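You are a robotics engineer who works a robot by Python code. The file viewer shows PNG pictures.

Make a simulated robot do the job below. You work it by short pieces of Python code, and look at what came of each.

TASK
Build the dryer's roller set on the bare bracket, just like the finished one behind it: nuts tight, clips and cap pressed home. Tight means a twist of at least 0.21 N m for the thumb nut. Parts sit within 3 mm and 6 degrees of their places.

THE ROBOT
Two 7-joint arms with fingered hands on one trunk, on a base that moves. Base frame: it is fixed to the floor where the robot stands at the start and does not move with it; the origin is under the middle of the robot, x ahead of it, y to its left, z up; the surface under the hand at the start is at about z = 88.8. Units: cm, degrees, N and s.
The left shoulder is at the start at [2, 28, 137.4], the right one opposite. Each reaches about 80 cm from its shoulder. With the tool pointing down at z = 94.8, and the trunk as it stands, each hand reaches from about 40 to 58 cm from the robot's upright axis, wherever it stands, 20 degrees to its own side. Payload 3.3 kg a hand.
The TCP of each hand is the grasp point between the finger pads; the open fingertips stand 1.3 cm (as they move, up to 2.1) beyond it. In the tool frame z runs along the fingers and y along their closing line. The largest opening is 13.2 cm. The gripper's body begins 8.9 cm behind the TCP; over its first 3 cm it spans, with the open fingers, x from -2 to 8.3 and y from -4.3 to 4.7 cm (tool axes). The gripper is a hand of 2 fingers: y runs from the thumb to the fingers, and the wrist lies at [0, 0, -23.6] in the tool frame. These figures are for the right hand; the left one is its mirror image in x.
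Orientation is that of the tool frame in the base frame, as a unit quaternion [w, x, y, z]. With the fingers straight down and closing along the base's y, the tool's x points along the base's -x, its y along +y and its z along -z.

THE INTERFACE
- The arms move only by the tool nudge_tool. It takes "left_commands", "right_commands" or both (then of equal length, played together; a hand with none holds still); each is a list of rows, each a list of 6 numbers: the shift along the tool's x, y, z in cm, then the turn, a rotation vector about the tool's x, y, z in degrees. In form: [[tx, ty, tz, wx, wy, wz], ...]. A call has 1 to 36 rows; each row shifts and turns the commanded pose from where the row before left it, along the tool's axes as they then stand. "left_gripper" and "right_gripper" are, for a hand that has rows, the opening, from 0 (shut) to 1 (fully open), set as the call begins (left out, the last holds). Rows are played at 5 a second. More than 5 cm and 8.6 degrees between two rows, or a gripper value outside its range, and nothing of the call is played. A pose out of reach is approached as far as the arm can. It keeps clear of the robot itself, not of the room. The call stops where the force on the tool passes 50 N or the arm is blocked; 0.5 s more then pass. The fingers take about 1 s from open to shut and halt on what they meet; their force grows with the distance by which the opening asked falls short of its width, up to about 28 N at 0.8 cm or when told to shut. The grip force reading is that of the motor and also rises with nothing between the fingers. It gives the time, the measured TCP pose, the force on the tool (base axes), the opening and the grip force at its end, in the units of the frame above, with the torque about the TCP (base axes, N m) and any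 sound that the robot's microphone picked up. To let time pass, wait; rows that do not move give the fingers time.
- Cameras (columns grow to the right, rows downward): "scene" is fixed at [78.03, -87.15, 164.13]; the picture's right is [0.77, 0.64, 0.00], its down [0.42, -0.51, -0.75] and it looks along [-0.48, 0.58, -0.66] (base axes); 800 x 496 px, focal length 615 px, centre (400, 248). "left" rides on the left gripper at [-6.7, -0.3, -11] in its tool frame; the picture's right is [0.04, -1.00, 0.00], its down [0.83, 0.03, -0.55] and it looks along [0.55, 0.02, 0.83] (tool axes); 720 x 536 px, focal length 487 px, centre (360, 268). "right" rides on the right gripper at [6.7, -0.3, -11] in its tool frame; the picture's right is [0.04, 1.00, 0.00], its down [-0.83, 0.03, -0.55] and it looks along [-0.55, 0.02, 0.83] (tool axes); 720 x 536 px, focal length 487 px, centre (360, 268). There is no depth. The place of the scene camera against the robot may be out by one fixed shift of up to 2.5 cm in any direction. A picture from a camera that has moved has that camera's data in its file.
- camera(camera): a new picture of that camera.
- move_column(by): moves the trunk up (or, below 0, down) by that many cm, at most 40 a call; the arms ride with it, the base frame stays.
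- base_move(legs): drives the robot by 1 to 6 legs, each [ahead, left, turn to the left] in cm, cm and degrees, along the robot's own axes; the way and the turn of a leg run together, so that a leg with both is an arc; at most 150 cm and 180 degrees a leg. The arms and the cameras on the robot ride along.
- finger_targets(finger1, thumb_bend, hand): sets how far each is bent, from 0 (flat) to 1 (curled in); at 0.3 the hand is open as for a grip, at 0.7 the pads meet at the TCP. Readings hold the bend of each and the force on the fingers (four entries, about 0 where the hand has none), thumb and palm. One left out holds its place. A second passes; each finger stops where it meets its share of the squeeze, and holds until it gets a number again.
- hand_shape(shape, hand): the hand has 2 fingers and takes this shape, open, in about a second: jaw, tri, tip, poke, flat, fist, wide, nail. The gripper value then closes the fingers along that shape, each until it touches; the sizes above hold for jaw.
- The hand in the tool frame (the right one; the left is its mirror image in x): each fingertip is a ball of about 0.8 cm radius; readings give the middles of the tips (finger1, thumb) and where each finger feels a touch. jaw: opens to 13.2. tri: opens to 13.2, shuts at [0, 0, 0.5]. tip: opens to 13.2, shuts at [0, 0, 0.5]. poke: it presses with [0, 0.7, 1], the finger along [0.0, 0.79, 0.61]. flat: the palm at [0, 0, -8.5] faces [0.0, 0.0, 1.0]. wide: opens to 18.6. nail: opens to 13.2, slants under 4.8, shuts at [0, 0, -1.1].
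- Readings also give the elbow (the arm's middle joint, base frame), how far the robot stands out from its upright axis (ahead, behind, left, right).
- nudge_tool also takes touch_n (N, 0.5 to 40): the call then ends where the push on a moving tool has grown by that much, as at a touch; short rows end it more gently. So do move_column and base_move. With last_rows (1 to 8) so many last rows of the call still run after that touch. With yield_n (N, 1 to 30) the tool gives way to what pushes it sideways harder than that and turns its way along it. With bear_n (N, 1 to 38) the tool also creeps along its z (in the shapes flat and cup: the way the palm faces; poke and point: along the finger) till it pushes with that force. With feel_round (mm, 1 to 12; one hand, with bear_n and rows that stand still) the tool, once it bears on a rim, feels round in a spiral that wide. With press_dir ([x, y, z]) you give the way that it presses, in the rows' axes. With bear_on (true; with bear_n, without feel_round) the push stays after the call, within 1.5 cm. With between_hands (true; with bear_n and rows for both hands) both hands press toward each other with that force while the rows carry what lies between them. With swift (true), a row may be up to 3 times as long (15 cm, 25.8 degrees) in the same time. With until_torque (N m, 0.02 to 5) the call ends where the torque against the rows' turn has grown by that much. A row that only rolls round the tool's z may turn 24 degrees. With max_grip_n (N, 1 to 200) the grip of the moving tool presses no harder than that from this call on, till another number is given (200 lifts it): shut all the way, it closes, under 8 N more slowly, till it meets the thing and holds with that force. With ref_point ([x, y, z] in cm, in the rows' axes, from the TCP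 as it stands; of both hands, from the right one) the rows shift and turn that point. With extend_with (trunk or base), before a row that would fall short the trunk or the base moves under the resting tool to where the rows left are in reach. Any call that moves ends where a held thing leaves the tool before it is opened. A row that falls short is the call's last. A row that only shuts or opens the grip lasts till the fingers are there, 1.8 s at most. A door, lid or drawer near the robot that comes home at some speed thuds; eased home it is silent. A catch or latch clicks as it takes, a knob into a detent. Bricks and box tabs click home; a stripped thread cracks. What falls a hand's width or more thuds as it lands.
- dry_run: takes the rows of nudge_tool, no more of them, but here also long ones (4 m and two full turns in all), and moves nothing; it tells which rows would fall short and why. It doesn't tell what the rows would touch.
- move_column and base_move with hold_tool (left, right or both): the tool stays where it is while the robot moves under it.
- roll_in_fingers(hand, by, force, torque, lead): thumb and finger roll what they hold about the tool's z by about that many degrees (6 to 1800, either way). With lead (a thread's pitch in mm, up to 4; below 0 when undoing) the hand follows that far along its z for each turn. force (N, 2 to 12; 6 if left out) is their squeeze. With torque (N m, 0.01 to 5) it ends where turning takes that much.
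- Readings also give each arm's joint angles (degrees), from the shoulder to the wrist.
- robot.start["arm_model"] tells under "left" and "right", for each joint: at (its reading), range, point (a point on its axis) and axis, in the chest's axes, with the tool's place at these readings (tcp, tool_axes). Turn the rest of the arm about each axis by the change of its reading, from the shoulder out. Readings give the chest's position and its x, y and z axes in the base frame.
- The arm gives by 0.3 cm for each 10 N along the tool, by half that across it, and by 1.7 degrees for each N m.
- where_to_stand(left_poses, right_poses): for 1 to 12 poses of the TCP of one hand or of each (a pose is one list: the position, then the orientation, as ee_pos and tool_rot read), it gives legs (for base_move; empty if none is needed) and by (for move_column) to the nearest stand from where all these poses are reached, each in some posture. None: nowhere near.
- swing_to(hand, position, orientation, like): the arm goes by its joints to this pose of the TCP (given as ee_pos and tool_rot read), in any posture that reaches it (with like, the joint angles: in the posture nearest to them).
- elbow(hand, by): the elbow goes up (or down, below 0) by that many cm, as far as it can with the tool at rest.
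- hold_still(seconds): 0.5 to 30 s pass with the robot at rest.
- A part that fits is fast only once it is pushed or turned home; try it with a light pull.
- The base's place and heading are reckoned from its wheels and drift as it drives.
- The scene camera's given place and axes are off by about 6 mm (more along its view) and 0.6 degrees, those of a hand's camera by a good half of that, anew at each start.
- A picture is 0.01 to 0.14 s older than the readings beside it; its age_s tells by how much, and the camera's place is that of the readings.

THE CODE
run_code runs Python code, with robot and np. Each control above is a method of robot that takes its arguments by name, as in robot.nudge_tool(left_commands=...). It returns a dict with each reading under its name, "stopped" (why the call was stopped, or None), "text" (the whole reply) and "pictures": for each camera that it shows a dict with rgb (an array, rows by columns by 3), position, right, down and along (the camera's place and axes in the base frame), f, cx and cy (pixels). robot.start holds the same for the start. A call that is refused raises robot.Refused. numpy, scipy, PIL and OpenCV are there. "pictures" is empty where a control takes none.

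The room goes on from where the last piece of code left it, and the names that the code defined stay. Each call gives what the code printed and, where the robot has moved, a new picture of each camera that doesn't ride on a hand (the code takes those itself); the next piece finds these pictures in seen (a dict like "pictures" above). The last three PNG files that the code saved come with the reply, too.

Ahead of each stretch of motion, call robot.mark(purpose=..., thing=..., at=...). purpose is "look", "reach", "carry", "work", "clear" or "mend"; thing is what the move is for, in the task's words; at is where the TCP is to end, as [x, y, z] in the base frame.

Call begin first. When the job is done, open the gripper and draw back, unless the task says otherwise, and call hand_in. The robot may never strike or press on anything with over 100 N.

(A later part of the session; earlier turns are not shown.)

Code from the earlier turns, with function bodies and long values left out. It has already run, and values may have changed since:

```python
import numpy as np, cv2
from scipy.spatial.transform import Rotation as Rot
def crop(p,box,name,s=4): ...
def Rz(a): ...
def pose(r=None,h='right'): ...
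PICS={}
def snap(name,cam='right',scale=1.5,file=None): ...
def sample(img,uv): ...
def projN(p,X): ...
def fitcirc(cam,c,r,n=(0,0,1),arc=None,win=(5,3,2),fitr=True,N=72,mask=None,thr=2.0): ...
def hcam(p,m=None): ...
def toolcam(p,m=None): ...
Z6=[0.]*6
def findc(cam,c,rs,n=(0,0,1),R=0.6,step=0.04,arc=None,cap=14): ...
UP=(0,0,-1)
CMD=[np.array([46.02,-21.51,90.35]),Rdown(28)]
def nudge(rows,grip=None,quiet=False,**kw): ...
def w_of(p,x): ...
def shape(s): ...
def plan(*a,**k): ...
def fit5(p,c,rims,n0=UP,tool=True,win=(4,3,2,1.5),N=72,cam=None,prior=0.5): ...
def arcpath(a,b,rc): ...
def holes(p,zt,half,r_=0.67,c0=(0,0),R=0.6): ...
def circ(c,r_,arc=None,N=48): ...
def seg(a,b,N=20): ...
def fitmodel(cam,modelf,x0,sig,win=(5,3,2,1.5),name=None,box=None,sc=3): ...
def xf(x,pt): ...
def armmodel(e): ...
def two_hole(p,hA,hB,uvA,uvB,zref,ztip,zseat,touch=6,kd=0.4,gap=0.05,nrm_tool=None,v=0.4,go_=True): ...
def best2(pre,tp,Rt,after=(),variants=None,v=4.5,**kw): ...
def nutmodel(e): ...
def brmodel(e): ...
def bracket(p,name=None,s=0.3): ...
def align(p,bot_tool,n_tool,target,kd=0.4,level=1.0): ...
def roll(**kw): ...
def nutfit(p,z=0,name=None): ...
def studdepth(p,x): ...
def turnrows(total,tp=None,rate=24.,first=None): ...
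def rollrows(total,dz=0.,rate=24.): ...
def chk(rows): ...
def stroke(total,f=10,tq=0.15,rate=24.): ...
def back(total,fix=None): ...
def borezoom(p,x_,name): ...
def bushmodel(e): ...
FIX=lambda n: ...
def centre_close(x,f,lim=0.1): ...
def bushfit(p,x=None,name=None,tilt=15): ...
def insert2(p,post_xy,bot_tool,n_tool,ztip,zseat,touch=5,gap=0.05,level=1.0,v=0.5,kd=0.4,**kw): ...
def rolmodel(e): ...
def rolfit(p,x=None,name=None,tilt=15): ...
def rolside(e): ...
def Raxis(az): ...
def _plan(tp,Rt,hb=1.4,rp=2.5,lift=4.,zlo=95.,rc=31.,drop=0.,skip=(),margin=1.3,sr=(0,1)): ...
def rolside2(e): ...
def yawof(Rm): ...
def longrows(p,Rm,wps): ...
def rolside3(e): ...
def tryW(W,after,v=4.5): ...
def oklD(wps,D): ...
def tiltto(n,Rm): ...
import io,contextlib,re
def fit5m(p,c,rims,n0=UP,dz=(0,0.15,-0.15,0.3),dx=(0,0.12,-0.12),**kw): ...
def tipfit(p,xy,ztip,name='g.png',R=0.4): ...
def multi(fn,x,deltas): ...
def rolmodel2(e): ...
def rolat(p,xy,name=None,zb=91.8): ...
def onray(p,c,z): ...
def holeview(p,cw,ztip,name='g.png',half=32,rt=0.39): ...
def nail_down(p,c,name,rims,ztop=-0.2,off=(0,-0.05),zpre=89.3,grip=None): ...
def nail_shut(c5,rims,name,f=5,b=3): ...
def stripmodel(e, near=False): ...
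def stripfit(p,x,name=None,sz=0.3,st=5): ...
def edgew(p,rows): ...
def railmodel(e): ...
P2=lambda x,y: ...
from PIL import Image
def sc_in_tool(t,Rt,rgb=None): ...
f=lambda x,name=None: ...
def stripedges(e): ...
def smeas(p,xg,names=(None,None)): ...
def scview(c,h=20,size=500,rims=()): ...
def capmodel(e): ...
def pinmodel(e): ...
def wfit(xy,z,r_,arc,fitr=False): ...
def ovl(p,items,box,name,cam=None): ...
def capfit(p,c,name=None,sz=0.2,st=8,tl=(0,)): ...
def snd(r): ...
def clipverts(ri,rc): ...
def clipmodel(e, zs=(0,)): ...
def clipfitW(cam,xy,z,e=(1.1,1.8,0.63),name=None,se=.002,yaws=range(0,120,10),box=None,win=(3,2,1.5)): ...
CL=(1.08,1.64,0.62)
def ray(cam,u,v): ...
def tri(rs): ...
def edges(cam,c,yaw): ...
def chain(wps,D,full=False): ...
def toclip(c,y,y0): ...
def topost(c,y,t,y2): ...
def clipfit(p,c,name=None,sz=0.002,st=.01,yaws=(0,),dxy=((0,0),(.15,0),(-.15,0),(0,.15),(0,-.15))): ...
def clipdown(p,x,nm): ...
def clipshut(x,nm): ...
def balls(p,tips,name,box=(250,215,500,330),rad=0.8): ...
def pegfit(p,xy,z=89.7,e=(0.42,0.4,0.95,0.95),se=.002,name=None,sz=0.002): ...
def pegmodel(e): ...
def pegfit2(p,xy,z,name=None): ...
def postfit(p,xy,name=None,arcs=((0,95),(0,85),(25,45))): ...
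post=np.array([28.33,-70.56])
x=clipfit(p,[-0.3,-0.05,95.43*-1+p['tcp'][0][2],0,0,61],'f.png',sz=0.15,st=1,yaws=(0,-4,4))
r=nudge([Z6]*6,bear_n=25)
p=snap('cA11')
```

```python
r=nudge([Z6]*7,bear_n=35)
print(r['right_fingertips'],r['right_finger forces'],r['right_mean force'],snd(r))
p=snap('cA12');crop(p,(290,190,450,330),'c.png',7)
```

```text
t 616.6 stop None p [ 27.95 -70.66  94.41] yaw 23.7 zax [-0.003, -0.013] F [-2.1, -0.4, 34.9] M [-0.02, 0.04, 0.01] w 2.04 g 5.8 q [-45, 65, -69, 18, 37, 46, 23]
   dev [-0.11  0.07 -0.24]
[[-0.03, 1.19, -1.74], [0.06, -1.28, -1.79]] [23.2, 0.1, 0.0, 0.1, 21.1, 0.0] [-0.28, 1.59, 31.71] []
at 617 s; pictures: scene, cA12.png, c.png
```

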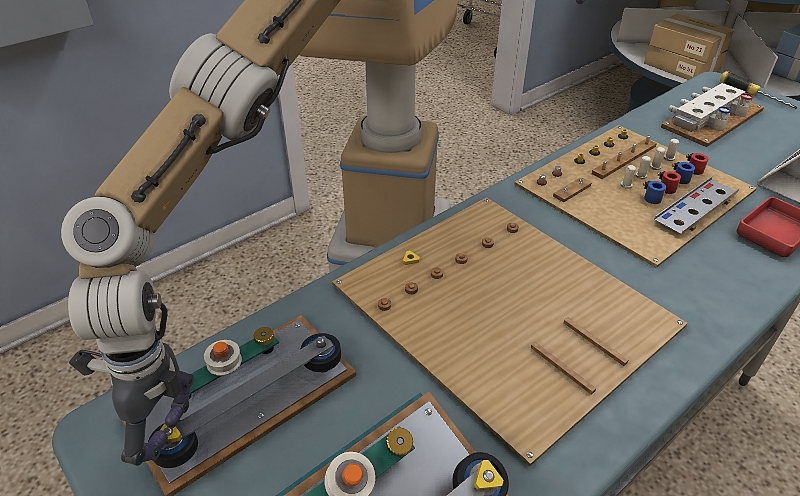

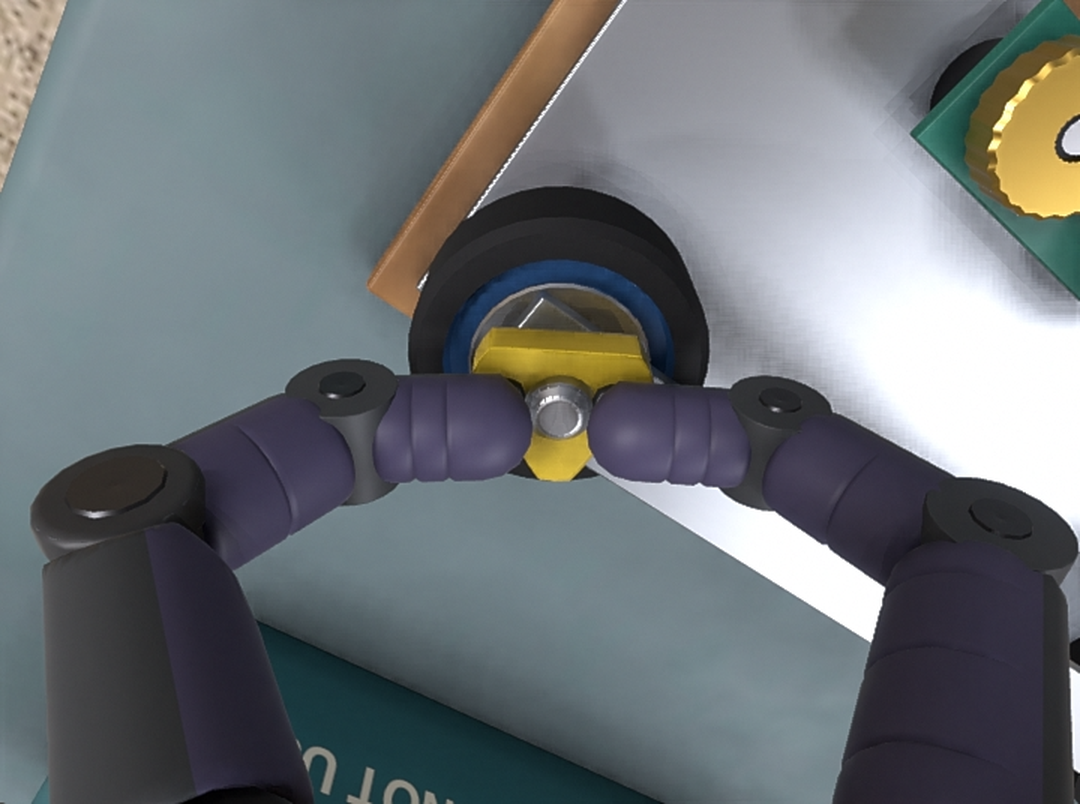

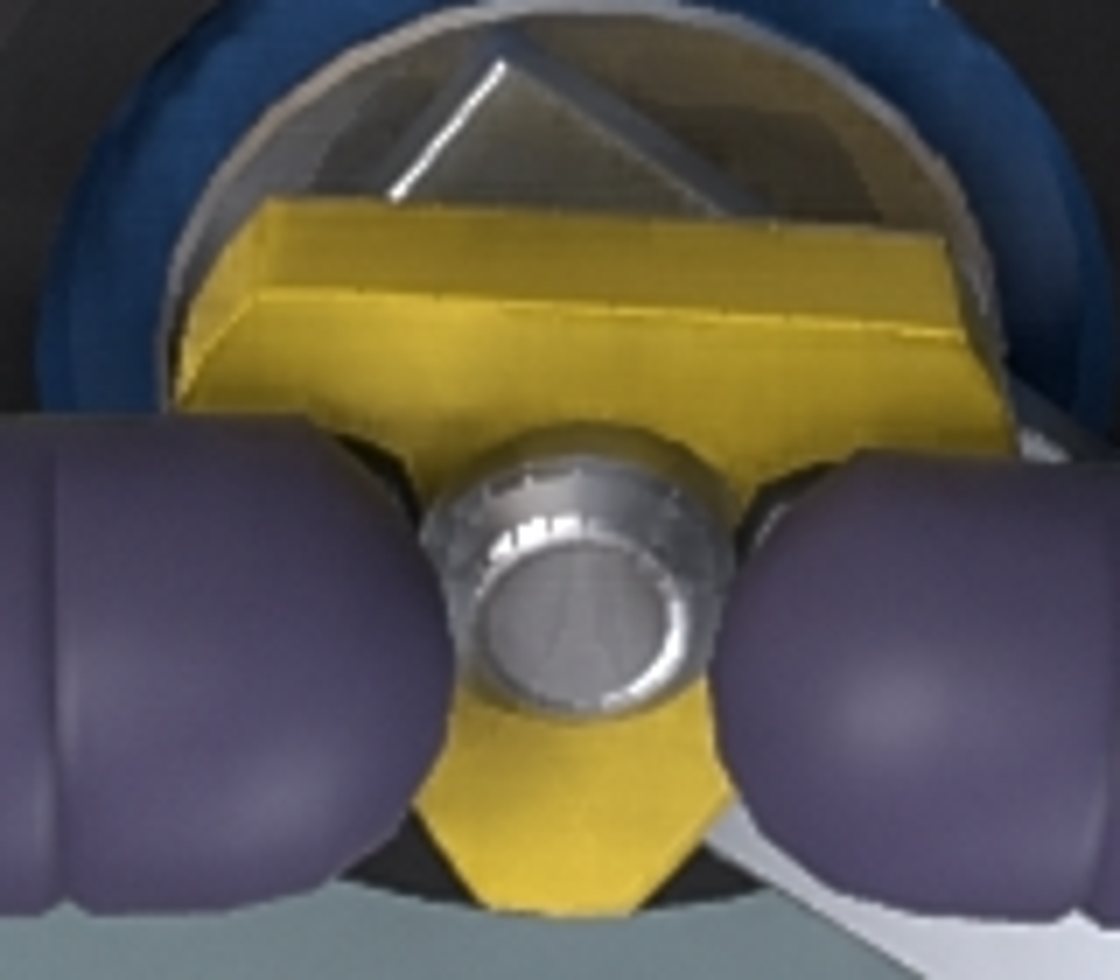

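```python
def clipfit2(p,c,name=None):
    tc=toolcam(p);hcam(p)
    def mf(e):
        V=clipverts(*CL[:2]);L=[]
        R_=Rz(c[5])
        for i in range(6):
            a,b=V[i],V[(i+1)%6];d=b-a;n=R_[:2,:2]@np.array([d[1],-d[0]])/np.linalg.norm(d)
            if abs(n[1])<0.7 or i%2==0:
                L.append(seg([*(a+.12*d),0],[*(b-.12*d),0],6 if i%2==0 else 20))
            if n[0]>0.7: L.append(seg([*(a+.1*d),0.8],[*(b-.1*d),0.8],20))
        return L+[circ([0,0,0],0.62,(-c[5],50),48)]
    f=lambda x,name=None:fitmodel(tc,mf,x[:6],[1,1,.5,1,1,10],win=(4,3,2,1.5),name=name)
    x=multi(f,c,[(a,b,z) for a in(0,.15,-.15) for b in(0,.12,-.12) for z in(0,.2,-.2)])
    if name: f(x,name)
    return x
def tipfit(p,c,name=None):
    tc=toolcam(p);F=fitcirc(tc,findc(tc,c,[0.39],n=UP,R=0.3),0.39,n=UP,win=(2,1.5));return F
for nm,c in(('cA10',[-.25,-.15,-.2,0,0,61]),('cA11',[-.3,-.05,-.8,0,0,61]),('cA12',[-.3,-.03,-1.0,0,0,61]),('cA9',[-.15,-.05,-.6,0,0,70.5])):
    q=PICS[nm];xx=clipfit2(q,c,nm+'f.png' if nm=='cA12' else None);print(nm,'TCP z',q['tcp'][0][2],'clip top',w_of(q,xx[:3]))
    xr=postfit(q,post);print('   roller z in tool',xr[2],'clip above roller bottom',xr[2]-xx[2])
```

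```text
model [-0.32 -0.16 -0.11 -0.59 -0.97 60.54] inliers 0.90
cA10 TCP z 95.33 clip top [ 28.31 -70.62  95.44]
  model [-0.4  -0.15  3.46 -0.1  -0.03 -0.  ] inliers 1.00
  roller bottom [ 28.37 -70.58  91.87]
   roller z in tool 3.459544366413439 clip above roller bottom 3.5691320316471296
  model [-0.25 -0.03 -0.73 -0.63 -1.13 61.23] inliers 0.83
cA11 TCP z 94.65 clip top [ 28.29 -70.65  95.38]
  model [-0.31 -0.04  2.83 -0.49 -0.09  0.  ] inliers 0.98
  roller bottom [ 28.37 -70.67  91.82]
   roller z in tool 2.8268081074415545 clip above roller bottom 3.5536552561062713
  model [-0.24  0.02 -0.9  -0.78 -1.39 61.07] inliers 0.86
  model [-0.27  0.02 -0.85 -1.28 -2.24 61.09] inliers 0.96
cA12 TCP z 94.41 clip top [ 28.17 -70.54  95.31]
  model [-0.32  0.02  2.64 -0.61 -0.39  0.  ] inliers 0.99
  roller bottom [ 28.23 -70.55  91.77]
   roller z in tool 2.637653358288582 clip above roller bottom 3.536060929131287
  model [-0.01 -0.04 -0.67 -0.56 -1.17 70.61] inliers 0.99
cA9 TCP z 94.84 clip top [ 28.28 -70.63  95.51]
  model [-0.14 -0.02  2.94 -0.55 -0.41  0.  ] inliers 0.99
  roller bottom [ 28.38 -70.59  91.89]
   roller z in tool 2.9446067858382126 clip above roller bottom 3.6182685305511186
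at 617 s; pictures: cA12f.png
```

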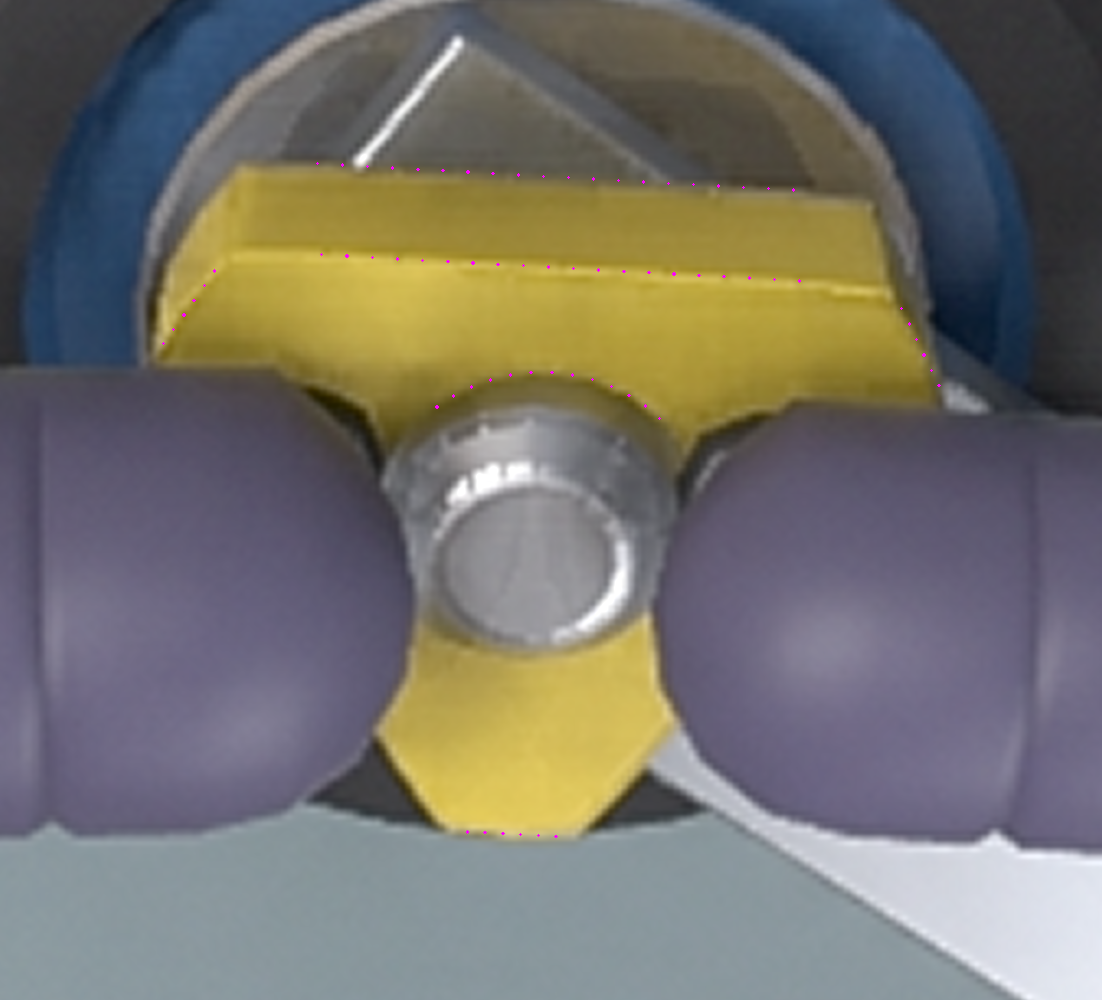

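```python
r=nudge([[0,0,-0.9,0,0,0],[0,0,-1.0,0,0,0],[-0.2,0,-0.9,0,0,0],[-0.7,0.1,-0.2,0,0,0],[-0.45,0.07,0,0,0,0]])
print(r['right_fingertips'],r['right_finger forces'],snd(r))
CMD[0]=pose(r)[0]
p=snap('cA13');x=clipfit(p,[1.05,-0.15,p['tcp'][0][2]-95.43,0,0,61],'f.png',sz=0.15,st=1,dxy=[(a,b) for a in(0,.25,-.25) for b in(0,.2,-.2)])
```

```text
t 617.8 stop stopped in row 5 (right hand): the held thing left the tool; the commanded pose is now the measured one p [ 28.16 -70.58  95.91] yaw 23.3 zax [0.0, -0.002] F [0.8, 0.2, -0.9] M [-0.02, -0.01, 0.02] w 1.81 g 0.0 q [-49, 71, -78, 27, 48, 36, 33]
   >> stopped in row 5 (right hand): the held thing left the tool; the commanded pose is now the measured one
   dev [-0.97 -0.66 -1.49]
[[0.1, 1.64, -1.11], [-0.05, -1.76, -1.25]] [0.0, 0.0, 0.0, 0.1, 0.0, 0.0] []
  model [ 1.38  0.13  0.55  0.2  -0.01 56.58  1.08  1.64  0.62] inliers 0.41
  model [ 1.35  0.14  0.65  0.34  0.06 51.7   1.08  1.64  0.62] inliers 0.41
  clip top [ 26.84 -71.01  95.36] corner yaw 26.7
at 618 s; pictures: scene, cA13.png, f.png
```

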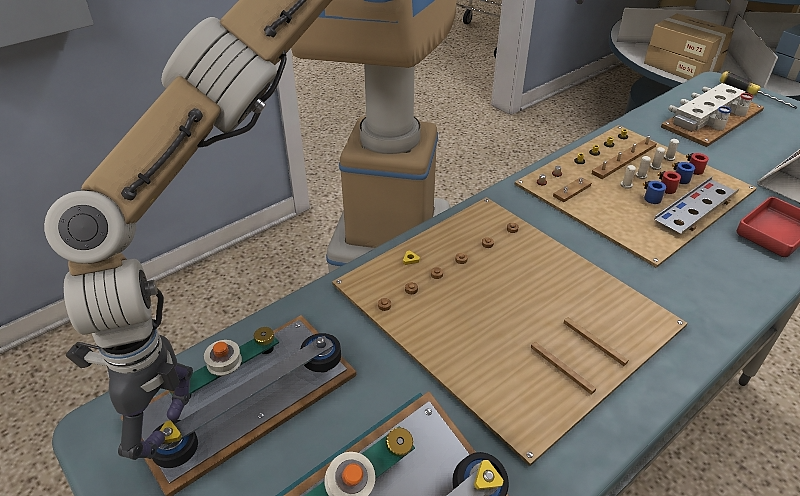

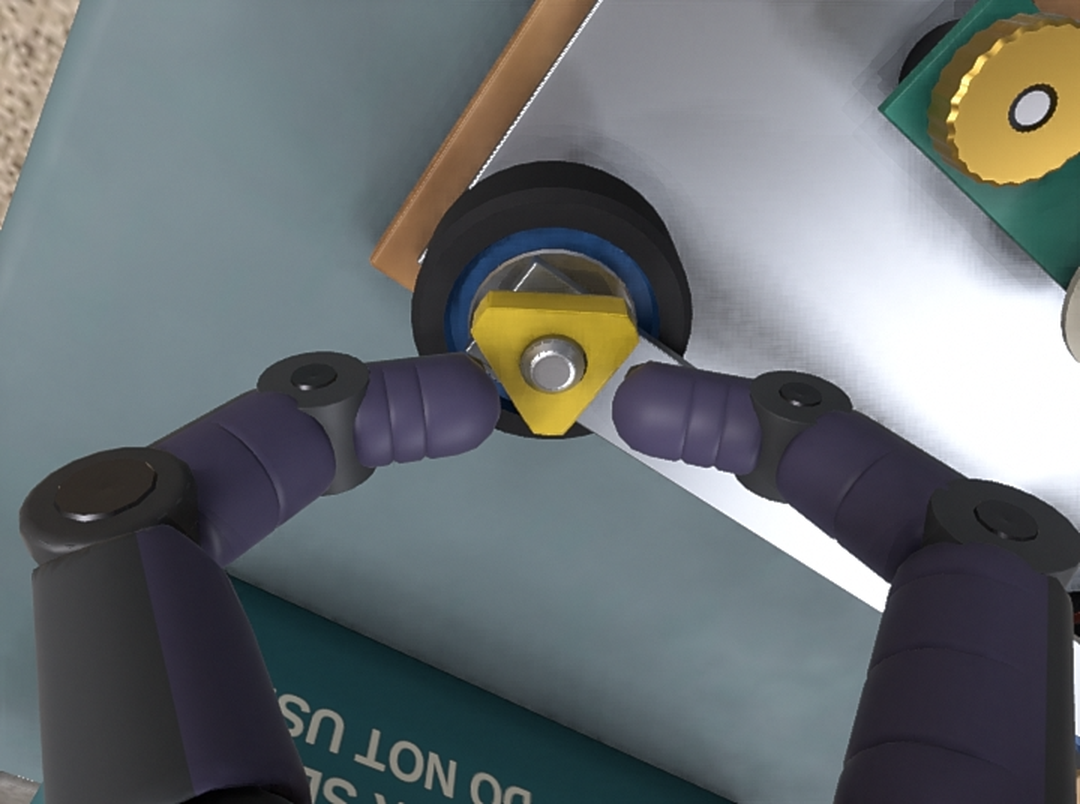

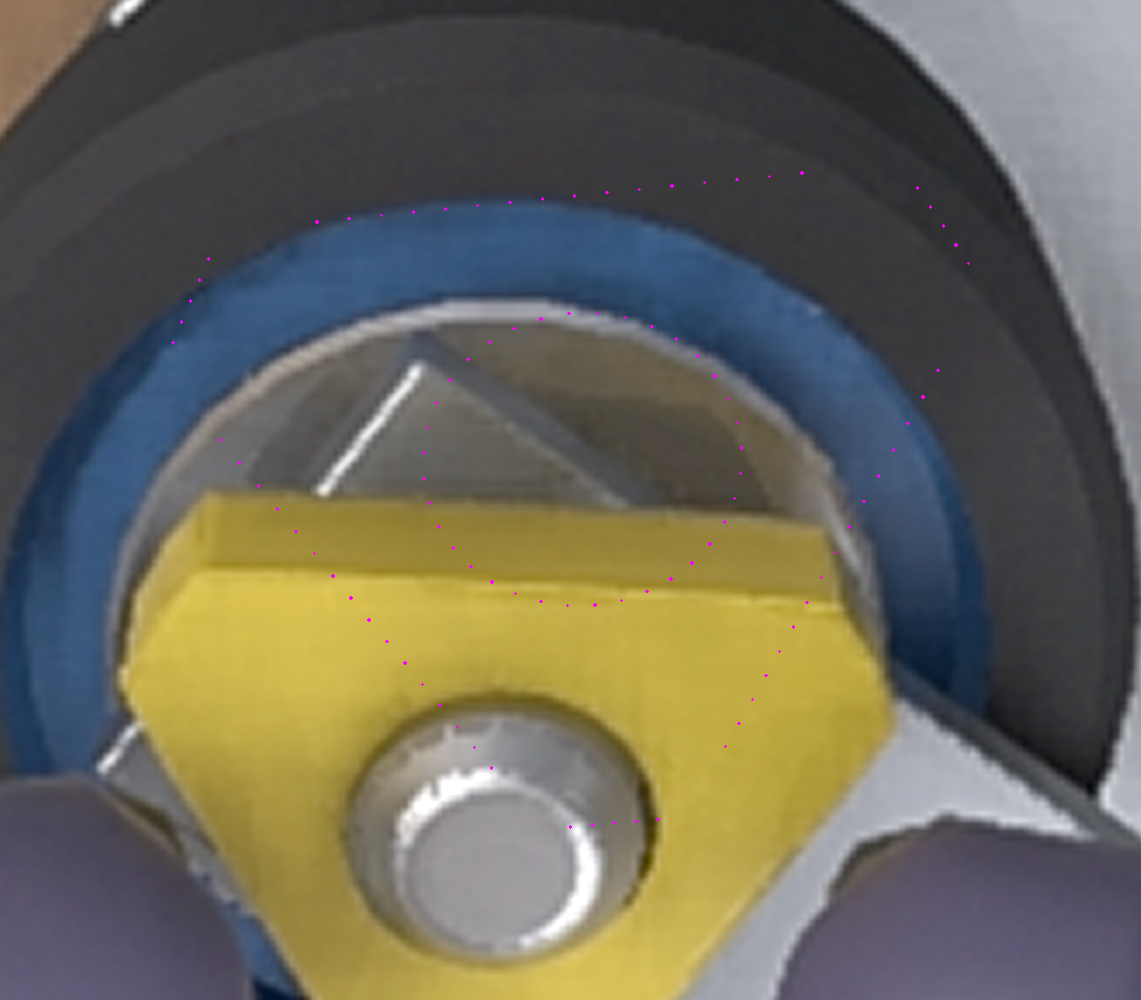

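```python
x=clipfit(p,[-0.15,-0.12,0.48,0,0,61],sz=0.15,st=1)
dx,dy=float(x[0]-1.08),float(x[1]+0.17)
r=nudge([[dx*0.6,dy*.6,-0.1,0,0,0],[dx*0.4,dy*.4,0,0,0,0],Z6,[0,0,0.2,0,0,0]],grip=0,max_grip_n=20)
print(r['right_fingertips'],r['right_finger forces'],snd(r))
p=snap('cA14');xr=postfit(p,post,'f.png');print(xr[:3])
```

```text
model [-0.08 -0.11  0.29 -0.26 -0.7  60.98  1.08  1.64  0.62] inliers 0.91
  clip top [ 28.28 -70.65  95.62] corner yaw 22.3
t 619.1 stop None p [ 29.17 -70.04  95.73] yaw 23.3 zax [0.0, -0.002] F [0.3, 0.5, -0.1] M [0.01, -0.01, 0.01] w 0.0 g 15.0 q [-46, 74, -82, 32, 48, 33, 33]
   dev [-0.04  0.03 -0.08]
[[-0.03, 0.67, -1.1], [-0.02, -0.84, -1.13]] [0.0, 0.0, 0.0, 0.0, 0.0, 0.0] []
  model [ 0.95 -0.26  3.79 -0.09  0.01 -0.  ] inliers 0.95
  model [ 0.96 -0.26  3.77 -0.08  0.03 -0.  ] inliers 0.96
  roller bottom [ 28.4  -70.66  91.94]
[ 0.95 -0.26  3.79]
at 619 s; pictures: scene, cA14.png, f.png
```

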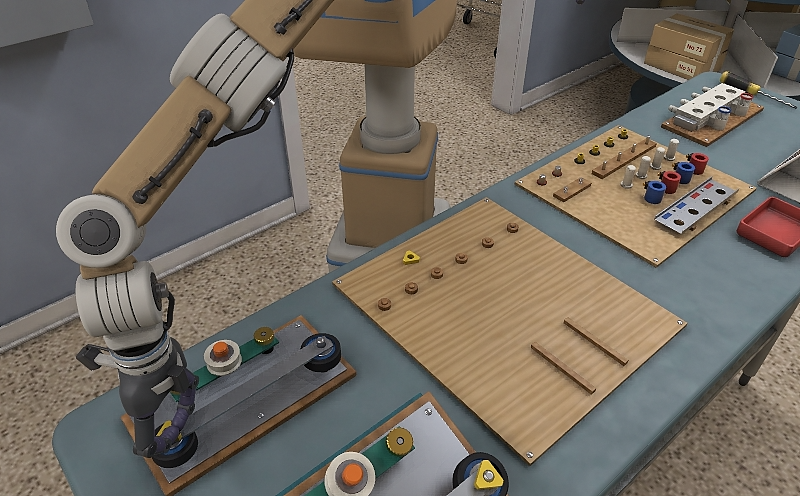

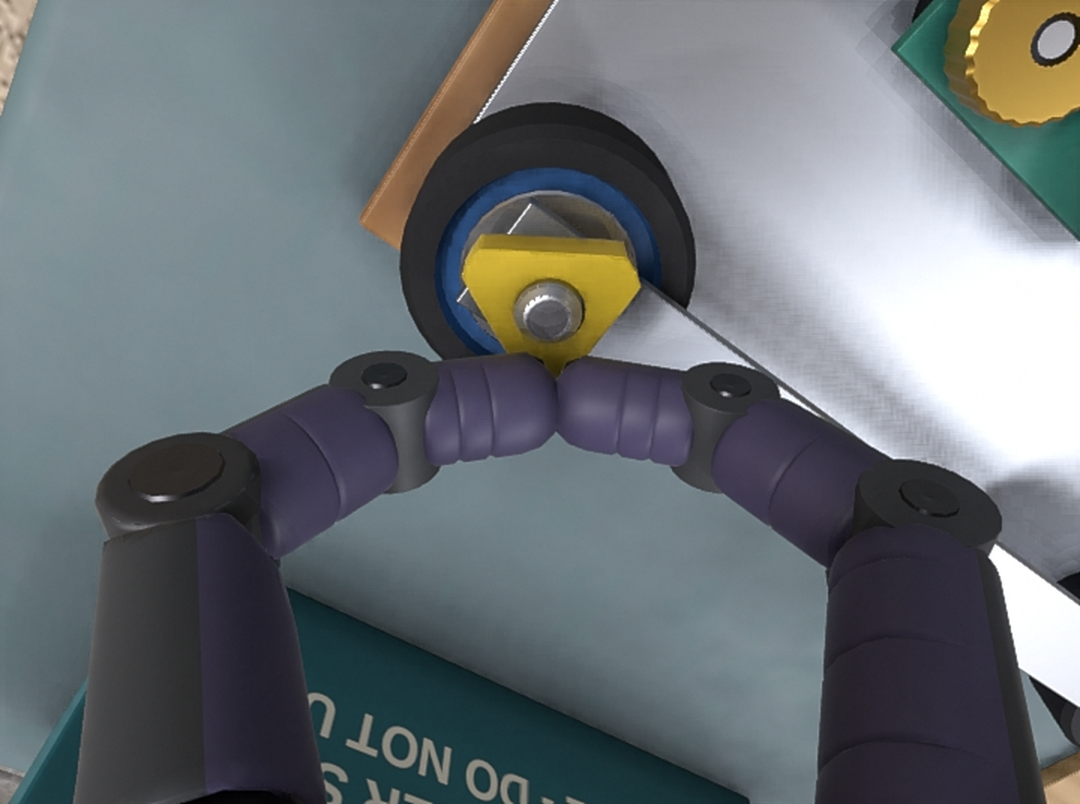

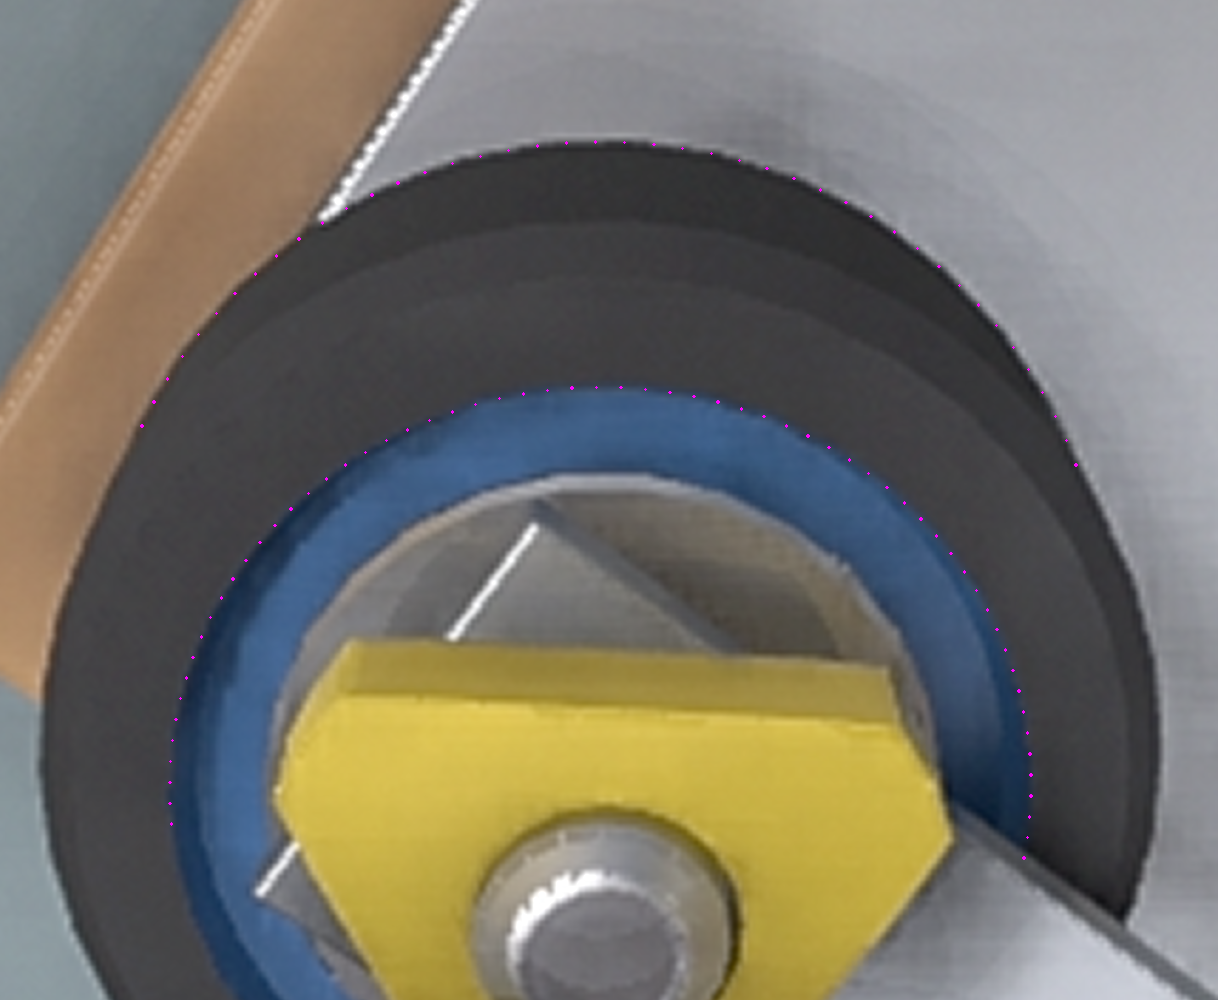

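```python
r=nudge([[0,-0.08,0.25,0,0,0],[0,0,0.15,0,0,0],[0,0,0.12,0,0,0],[0,0,0.12,0,0,0],[0,0,0.12,0,0,0]],touch_n=4)
r=nudge([Z6]*6,bear_n=25)
print(r['right_fingertips'],r['right_finger forces'],r['right_mean force'],snd(r))
p=snap('cA15');crop(p,(290,150,450,310),'c.png',6)
```

```text
t 621.0 stop stopped in row 5 (right hand): the force on the tool changed by as much as was asked; the commanded pose now lies on the row's line, as far along as the tool got p [ 29.35 -70.01  95.28] yaw 23.3 zax [0.0, -0.002] F [0.6, 0.5, 0.4] M [0.01, -0.02, 0.02] w 0.0 g 20.5 q [-45, 72, -81, 29, 46, 35, 32]
   >> stopped in row 5 (right hand): the force on the tool changed by as much as was asked; the commanded pose now lies on the row's line, as far along as the tool got
   dev [0.12 0.12 0.25]
t 622.4 stop None p [ 29.37 -70.16  94.98] yaw 23.5 zax [-0.001, -0.006] F [-0.2, 0.5, 24.6] M [0.05, 0.12, -0.01] w 0.0 g 20.1 q [-44, 69, -78, 24, 43, 39, 30]
   dev [ 0.02 -0.15 -0.3 ]
[[-0.03, 0.46, -1.34], [-0.11, -0.6, -1.36]] [43.7, 0.0, 0.0, 0.0, 0.0, 0.0] [-0.08, 0.58, 17.98] []
at 622 s; pictures: scene, cA15.png, c.png
```

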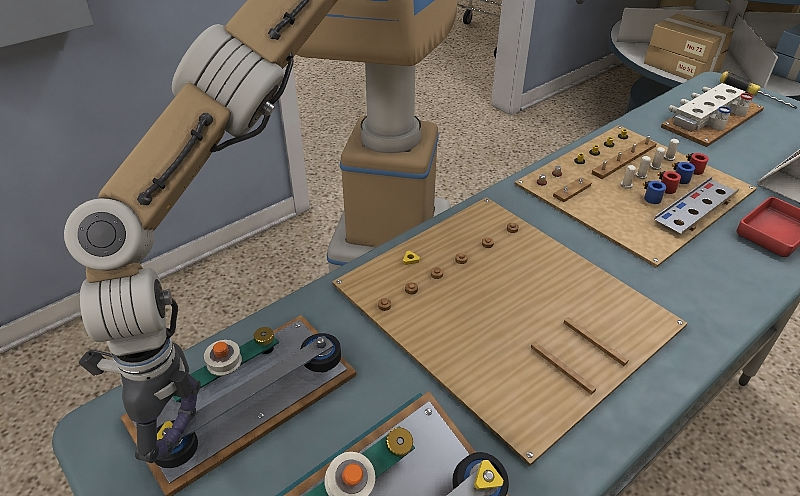

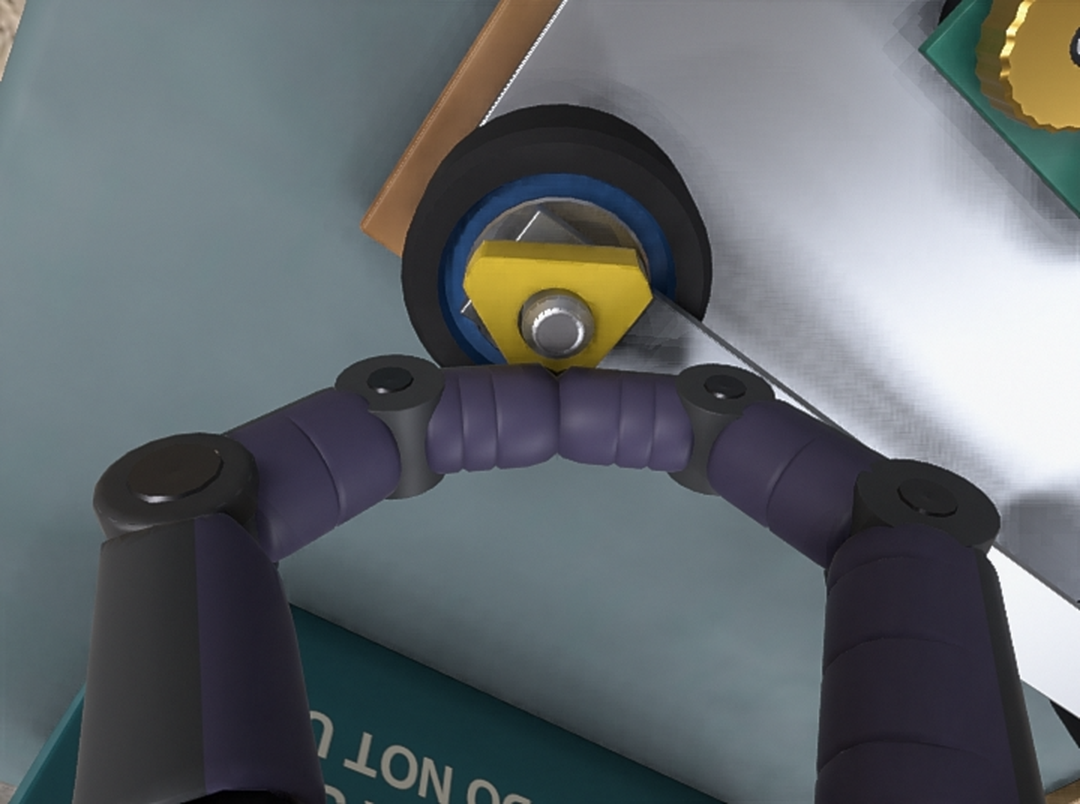

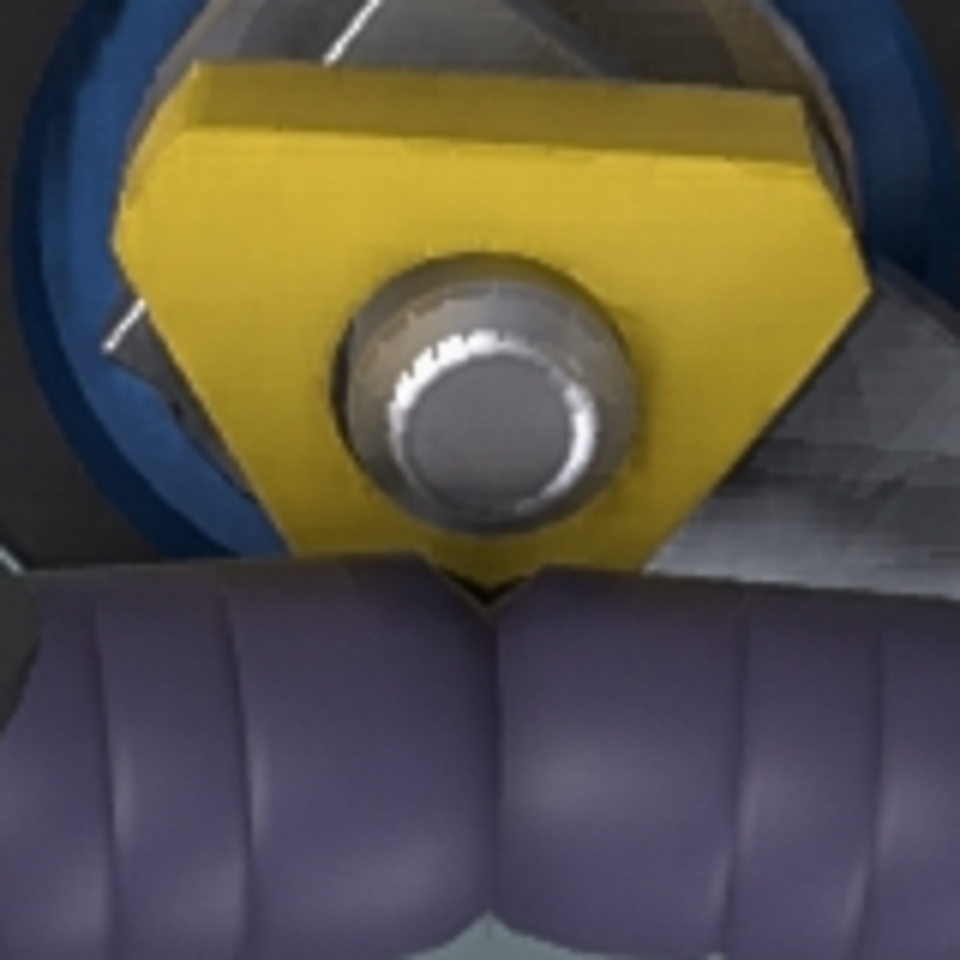

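```python
r=nudge([Z6]*6,bear_n=37)
print(r['right_fingertips'],r['right_finger forces'],r['right_mean force'],snd(r),r.get('right_touch'))
p=snap('cA16',scale=0);crop(p,(290,150,450,310),'c.png',6)
q=PICS['side'];crop(q,(100,60,260,220),'d.png',6)
```

```text
t 624.0 stop None p [ 29.36 -70.12  94.84] yaw 23.7 zax [-0.006, -0.011] F [-0.7, 2.8, 36.9] M [0.1, 0.21, -0.01] w 0.28 g 20.0 q [-43, 68, -75, 21, 40, 42, 28]
   dev [-0.01  0.04 -0.14]
[[0.0, 0.48, -1.45], [0.01, -0.61, -1.5]] [62.7, 0.1, 0.1, 0.0, 0.0, 0.1] [-1.11, 2.81, 33.92] [] [[0.23, 0.3, -0.85], None]
at 624 s; pictures: scene, c.png, d.png
```

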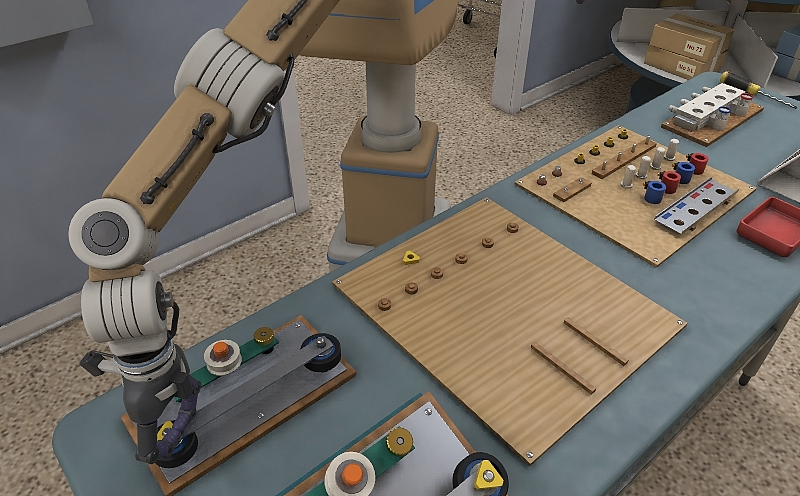

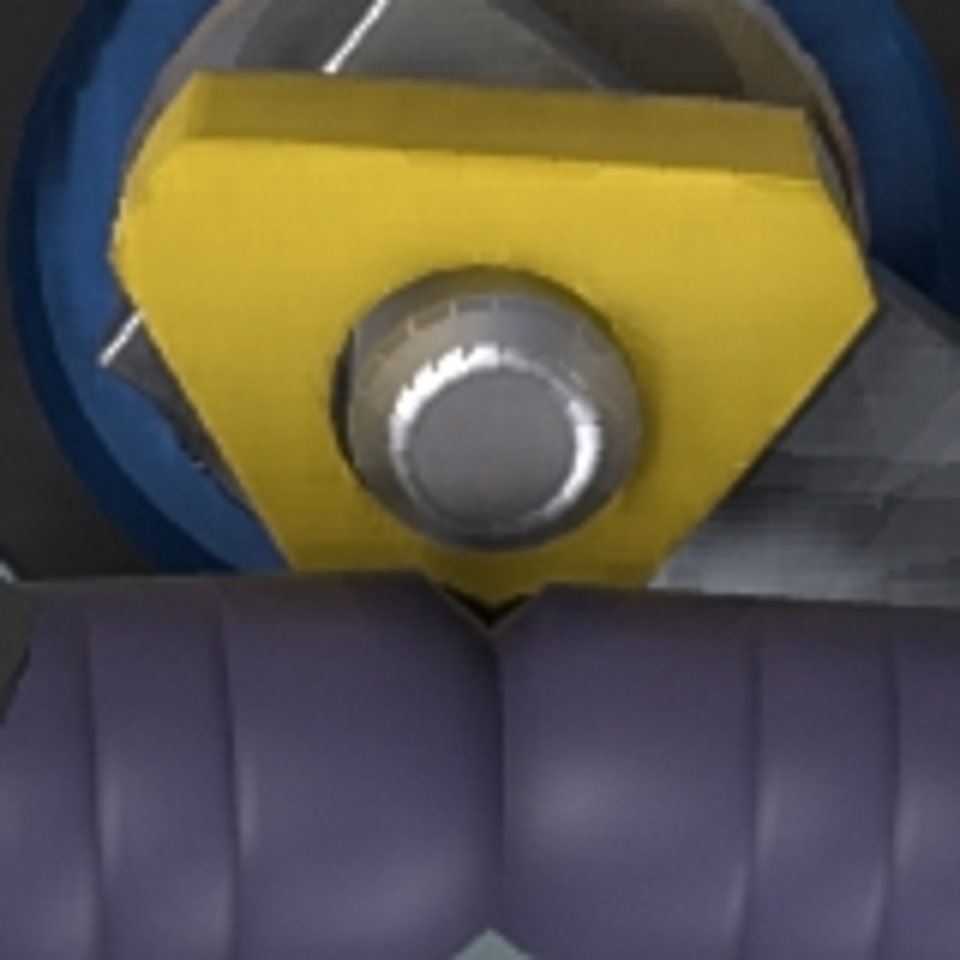

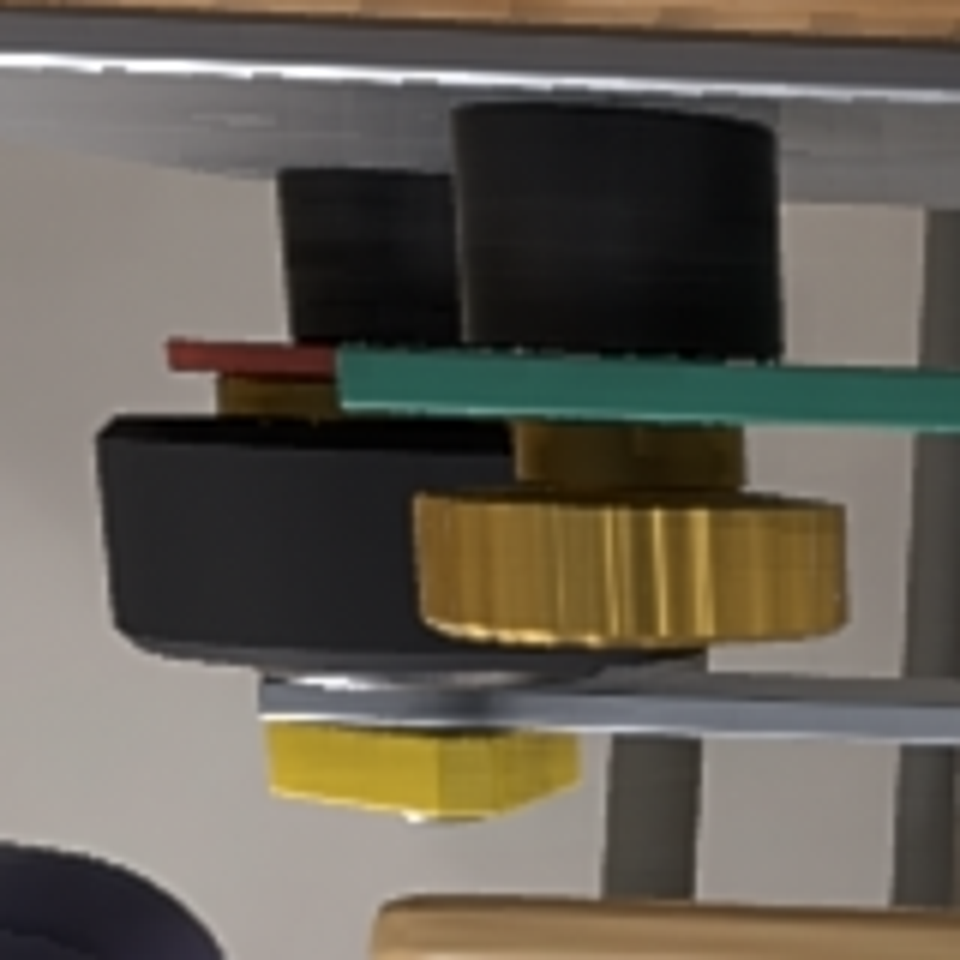

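```python
r=nudge([[0,0,-0.9,0,0,0],[0,0,-0.9,0,0,0],[0,0,-0.7,0,0,0]]);CMD[0]=pose(r)[0];print(snd(r))
from scipy.ndimage import gaussian_filter
def rect(nm,c,rot=0,n=440,h=1.9):
    q=PICS[nm]
    with contextlib.redirect_stdout(io.StringIO()): xx=clipfit(q,c,sz=0.2,st=2,dxy=[(a,b) for a in(0,.2,-.2) for b in(0,.2,-.2)])
    g=np.linspace(-h,h,n);U,V_=np.meshgrid(g,g)
    P=np.stack([U.ravel(),V_.ravel(),0*U.ravel()],1)@Rz(rot).T
    X=Rot.from_rotvec(np.radians(xx[3:6])).apply(P)+xx[:3];uv=projN(toolcam(q),X)
    im=sample(q['rgb'].astype(float),uv).reshape(n,n,3).mean(2)
    return np.clip(128+(im-gaussian_filter(im,14))*14,0,255).astype(np.uint8)
row1=[rect('cAd',[0.07,-.48,-1.08,0,0,90]),rect('cAf',[-.22,-.36,-.95,0,0,90]),rect('cAl',[0,-.46,-1.06,-2,2,86.6])]
row2=[rect('cAn',[-.18,-.31,-1.04,0,0,90]),rect('cAq',[-.17,-.47,-1.47,0,0,90.6]),rect('cA2',[-.17,-.47,-1.3,0,0,90.7])]
Image.fromarray(np.vstack([np.hstack(row1),np.hstack(row2)])).save('m.png')
```

```text
t 625.2 stop stopped in row 3 (right hand): the held thing left the tool; the commanded pose is now the measured one p [ 29.36 -70.13  95.55] yaw 23.3 zax [-0.002, -0.002] F [0.1, -0.7, -1.0] M [-0.01, -0.01, -0.06] w 0.0 g 20.0 q [-46, 72, -80, 29, 47, 35, 33]
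   >> stopped in row 3 (right hand): the held thing left the tool; the commanded pose is now the measured one
   dev [-0.01 -0.04 -1.79]
[]
at 625 s; pictures: scene, m.png
```

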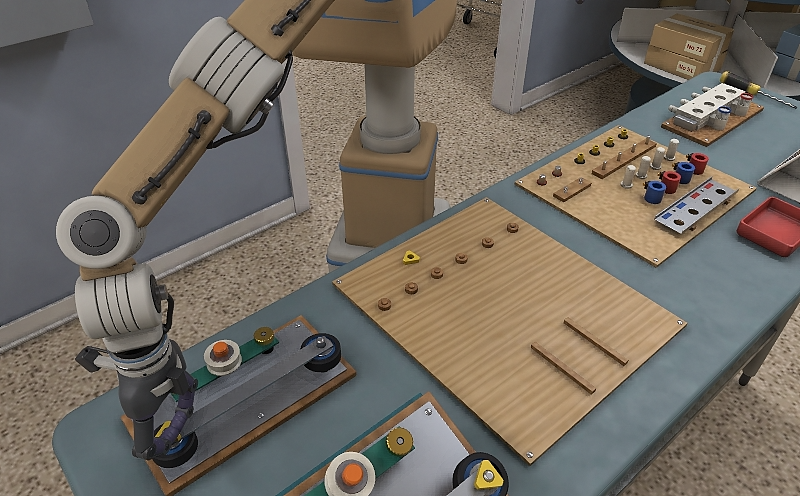

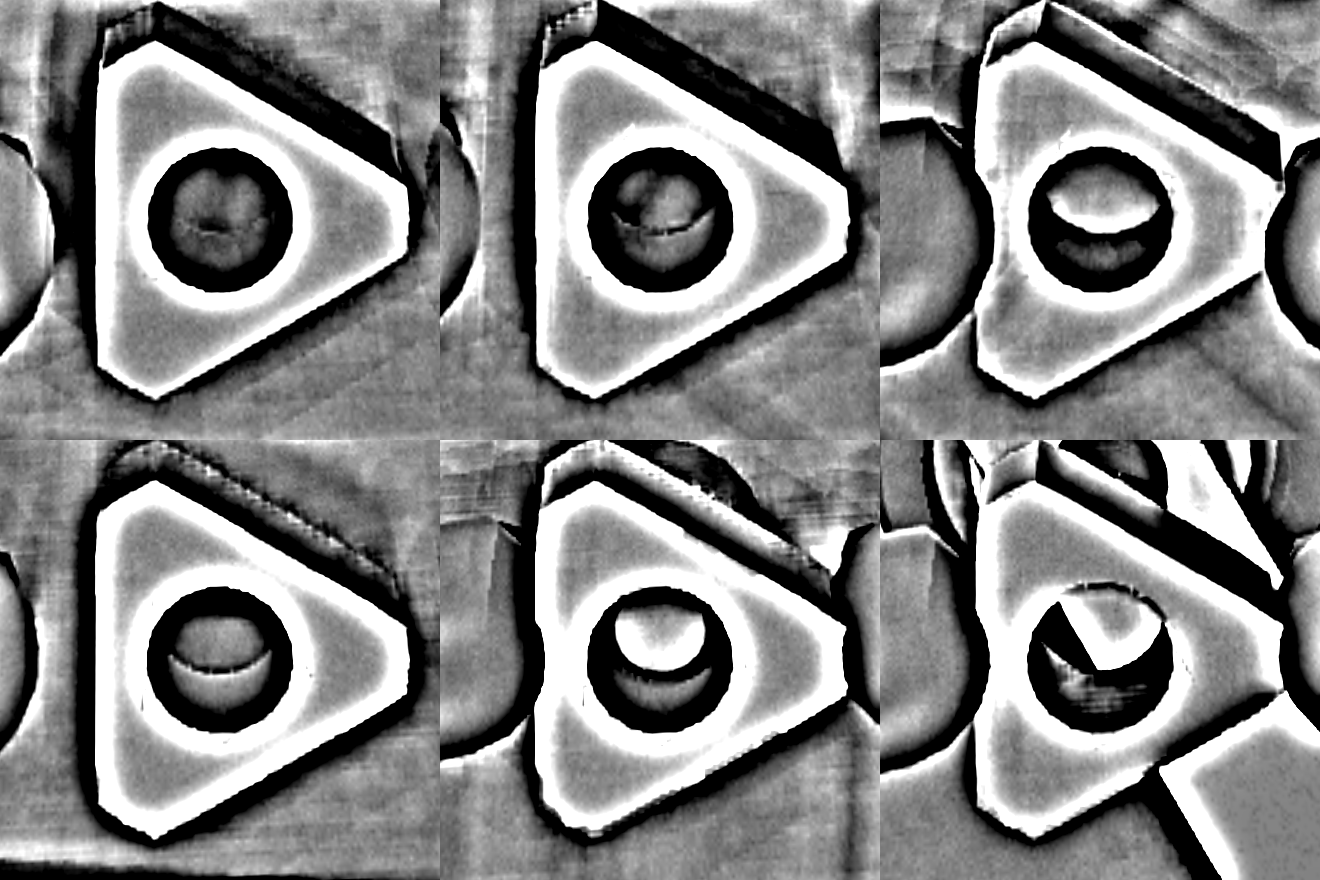

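```python
from scipy.ndimage import median_filter
def rect(nm,c,rot=0,n=440,h=1.8,gain=16):
    q=PICS[nm]
    with contextlib.redirect_stdout(io.StringIO()): xx=clipfit(q,c,sz=0.2,st=2,dxy=[(a,b) for a in(0,.2,-.2) for b in(0,.2,-.2)],yaws=(0,))
    g=np.linspace(-h,h,n);U,V_=np.meshgrid(g,g)
    P=np.stack([U.ravel(),V_.ravel(),0*U.ravel()],1)@Rz(rot).T
    m=np.hypot(P[:,0],P[:,1])>0.66
    for k in range(3):
        d=P[:,:2]@[np.cos(np.radians(120*k)),np.sin(np.radians(120*k))];m&=(d<1.60)&(d>-1.04)
    m=m.reshape(n,n).astype(float)
    X=Rot.from_rotvec(np.radians(xx[3:6])).apply(P)+xx[:3];uv=projN(toolcam(q),X)
    im=sample(q['rgb'].astype(float),uv).reshape(n,n,3).mean(2)
    lo=gaussian_filter(im*m,16)/np.maximum(gaussian_filter(m,16),1e-3)
    return (np.clip(128+(im-lo)*gain,0,255)*m).astype(np.uint8)
def toolpos(nm,w_,yawW):
    q=PICS[nm];hcam(q);d=q['Rt'].T@[np.cos(np.radians(yawW)),np.sin(np.radians(yawW)),0];return [*(q['Rt'].T@(np.array(w_)-q['tcp'][0])),0,0,np.degrees(np.arctan2(d[1],d[0]))]
row1=[rect('cAd',[0.07,-.48,-1.08,0,0,90]),rect('cAf',[-.22,-.36,-.95,0,0,90]),rect('cAh',toolpos('cAh',[27.55,-20.5,89.55],24))]
row2=[rect('cAn',[-.18,-.31,-1.04,0,0,90]),rect('cAm',[-.17,-.26,0.33,0,0,90]),rect('cA2',[-.17,-.47,-1.3,0,0,90.7])]
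Image.fromarray(np.vstack([np.hstack(row1),np.hstack(row2)])).save('m.png')
```

```text
at 625 s; pictures: m.png
```

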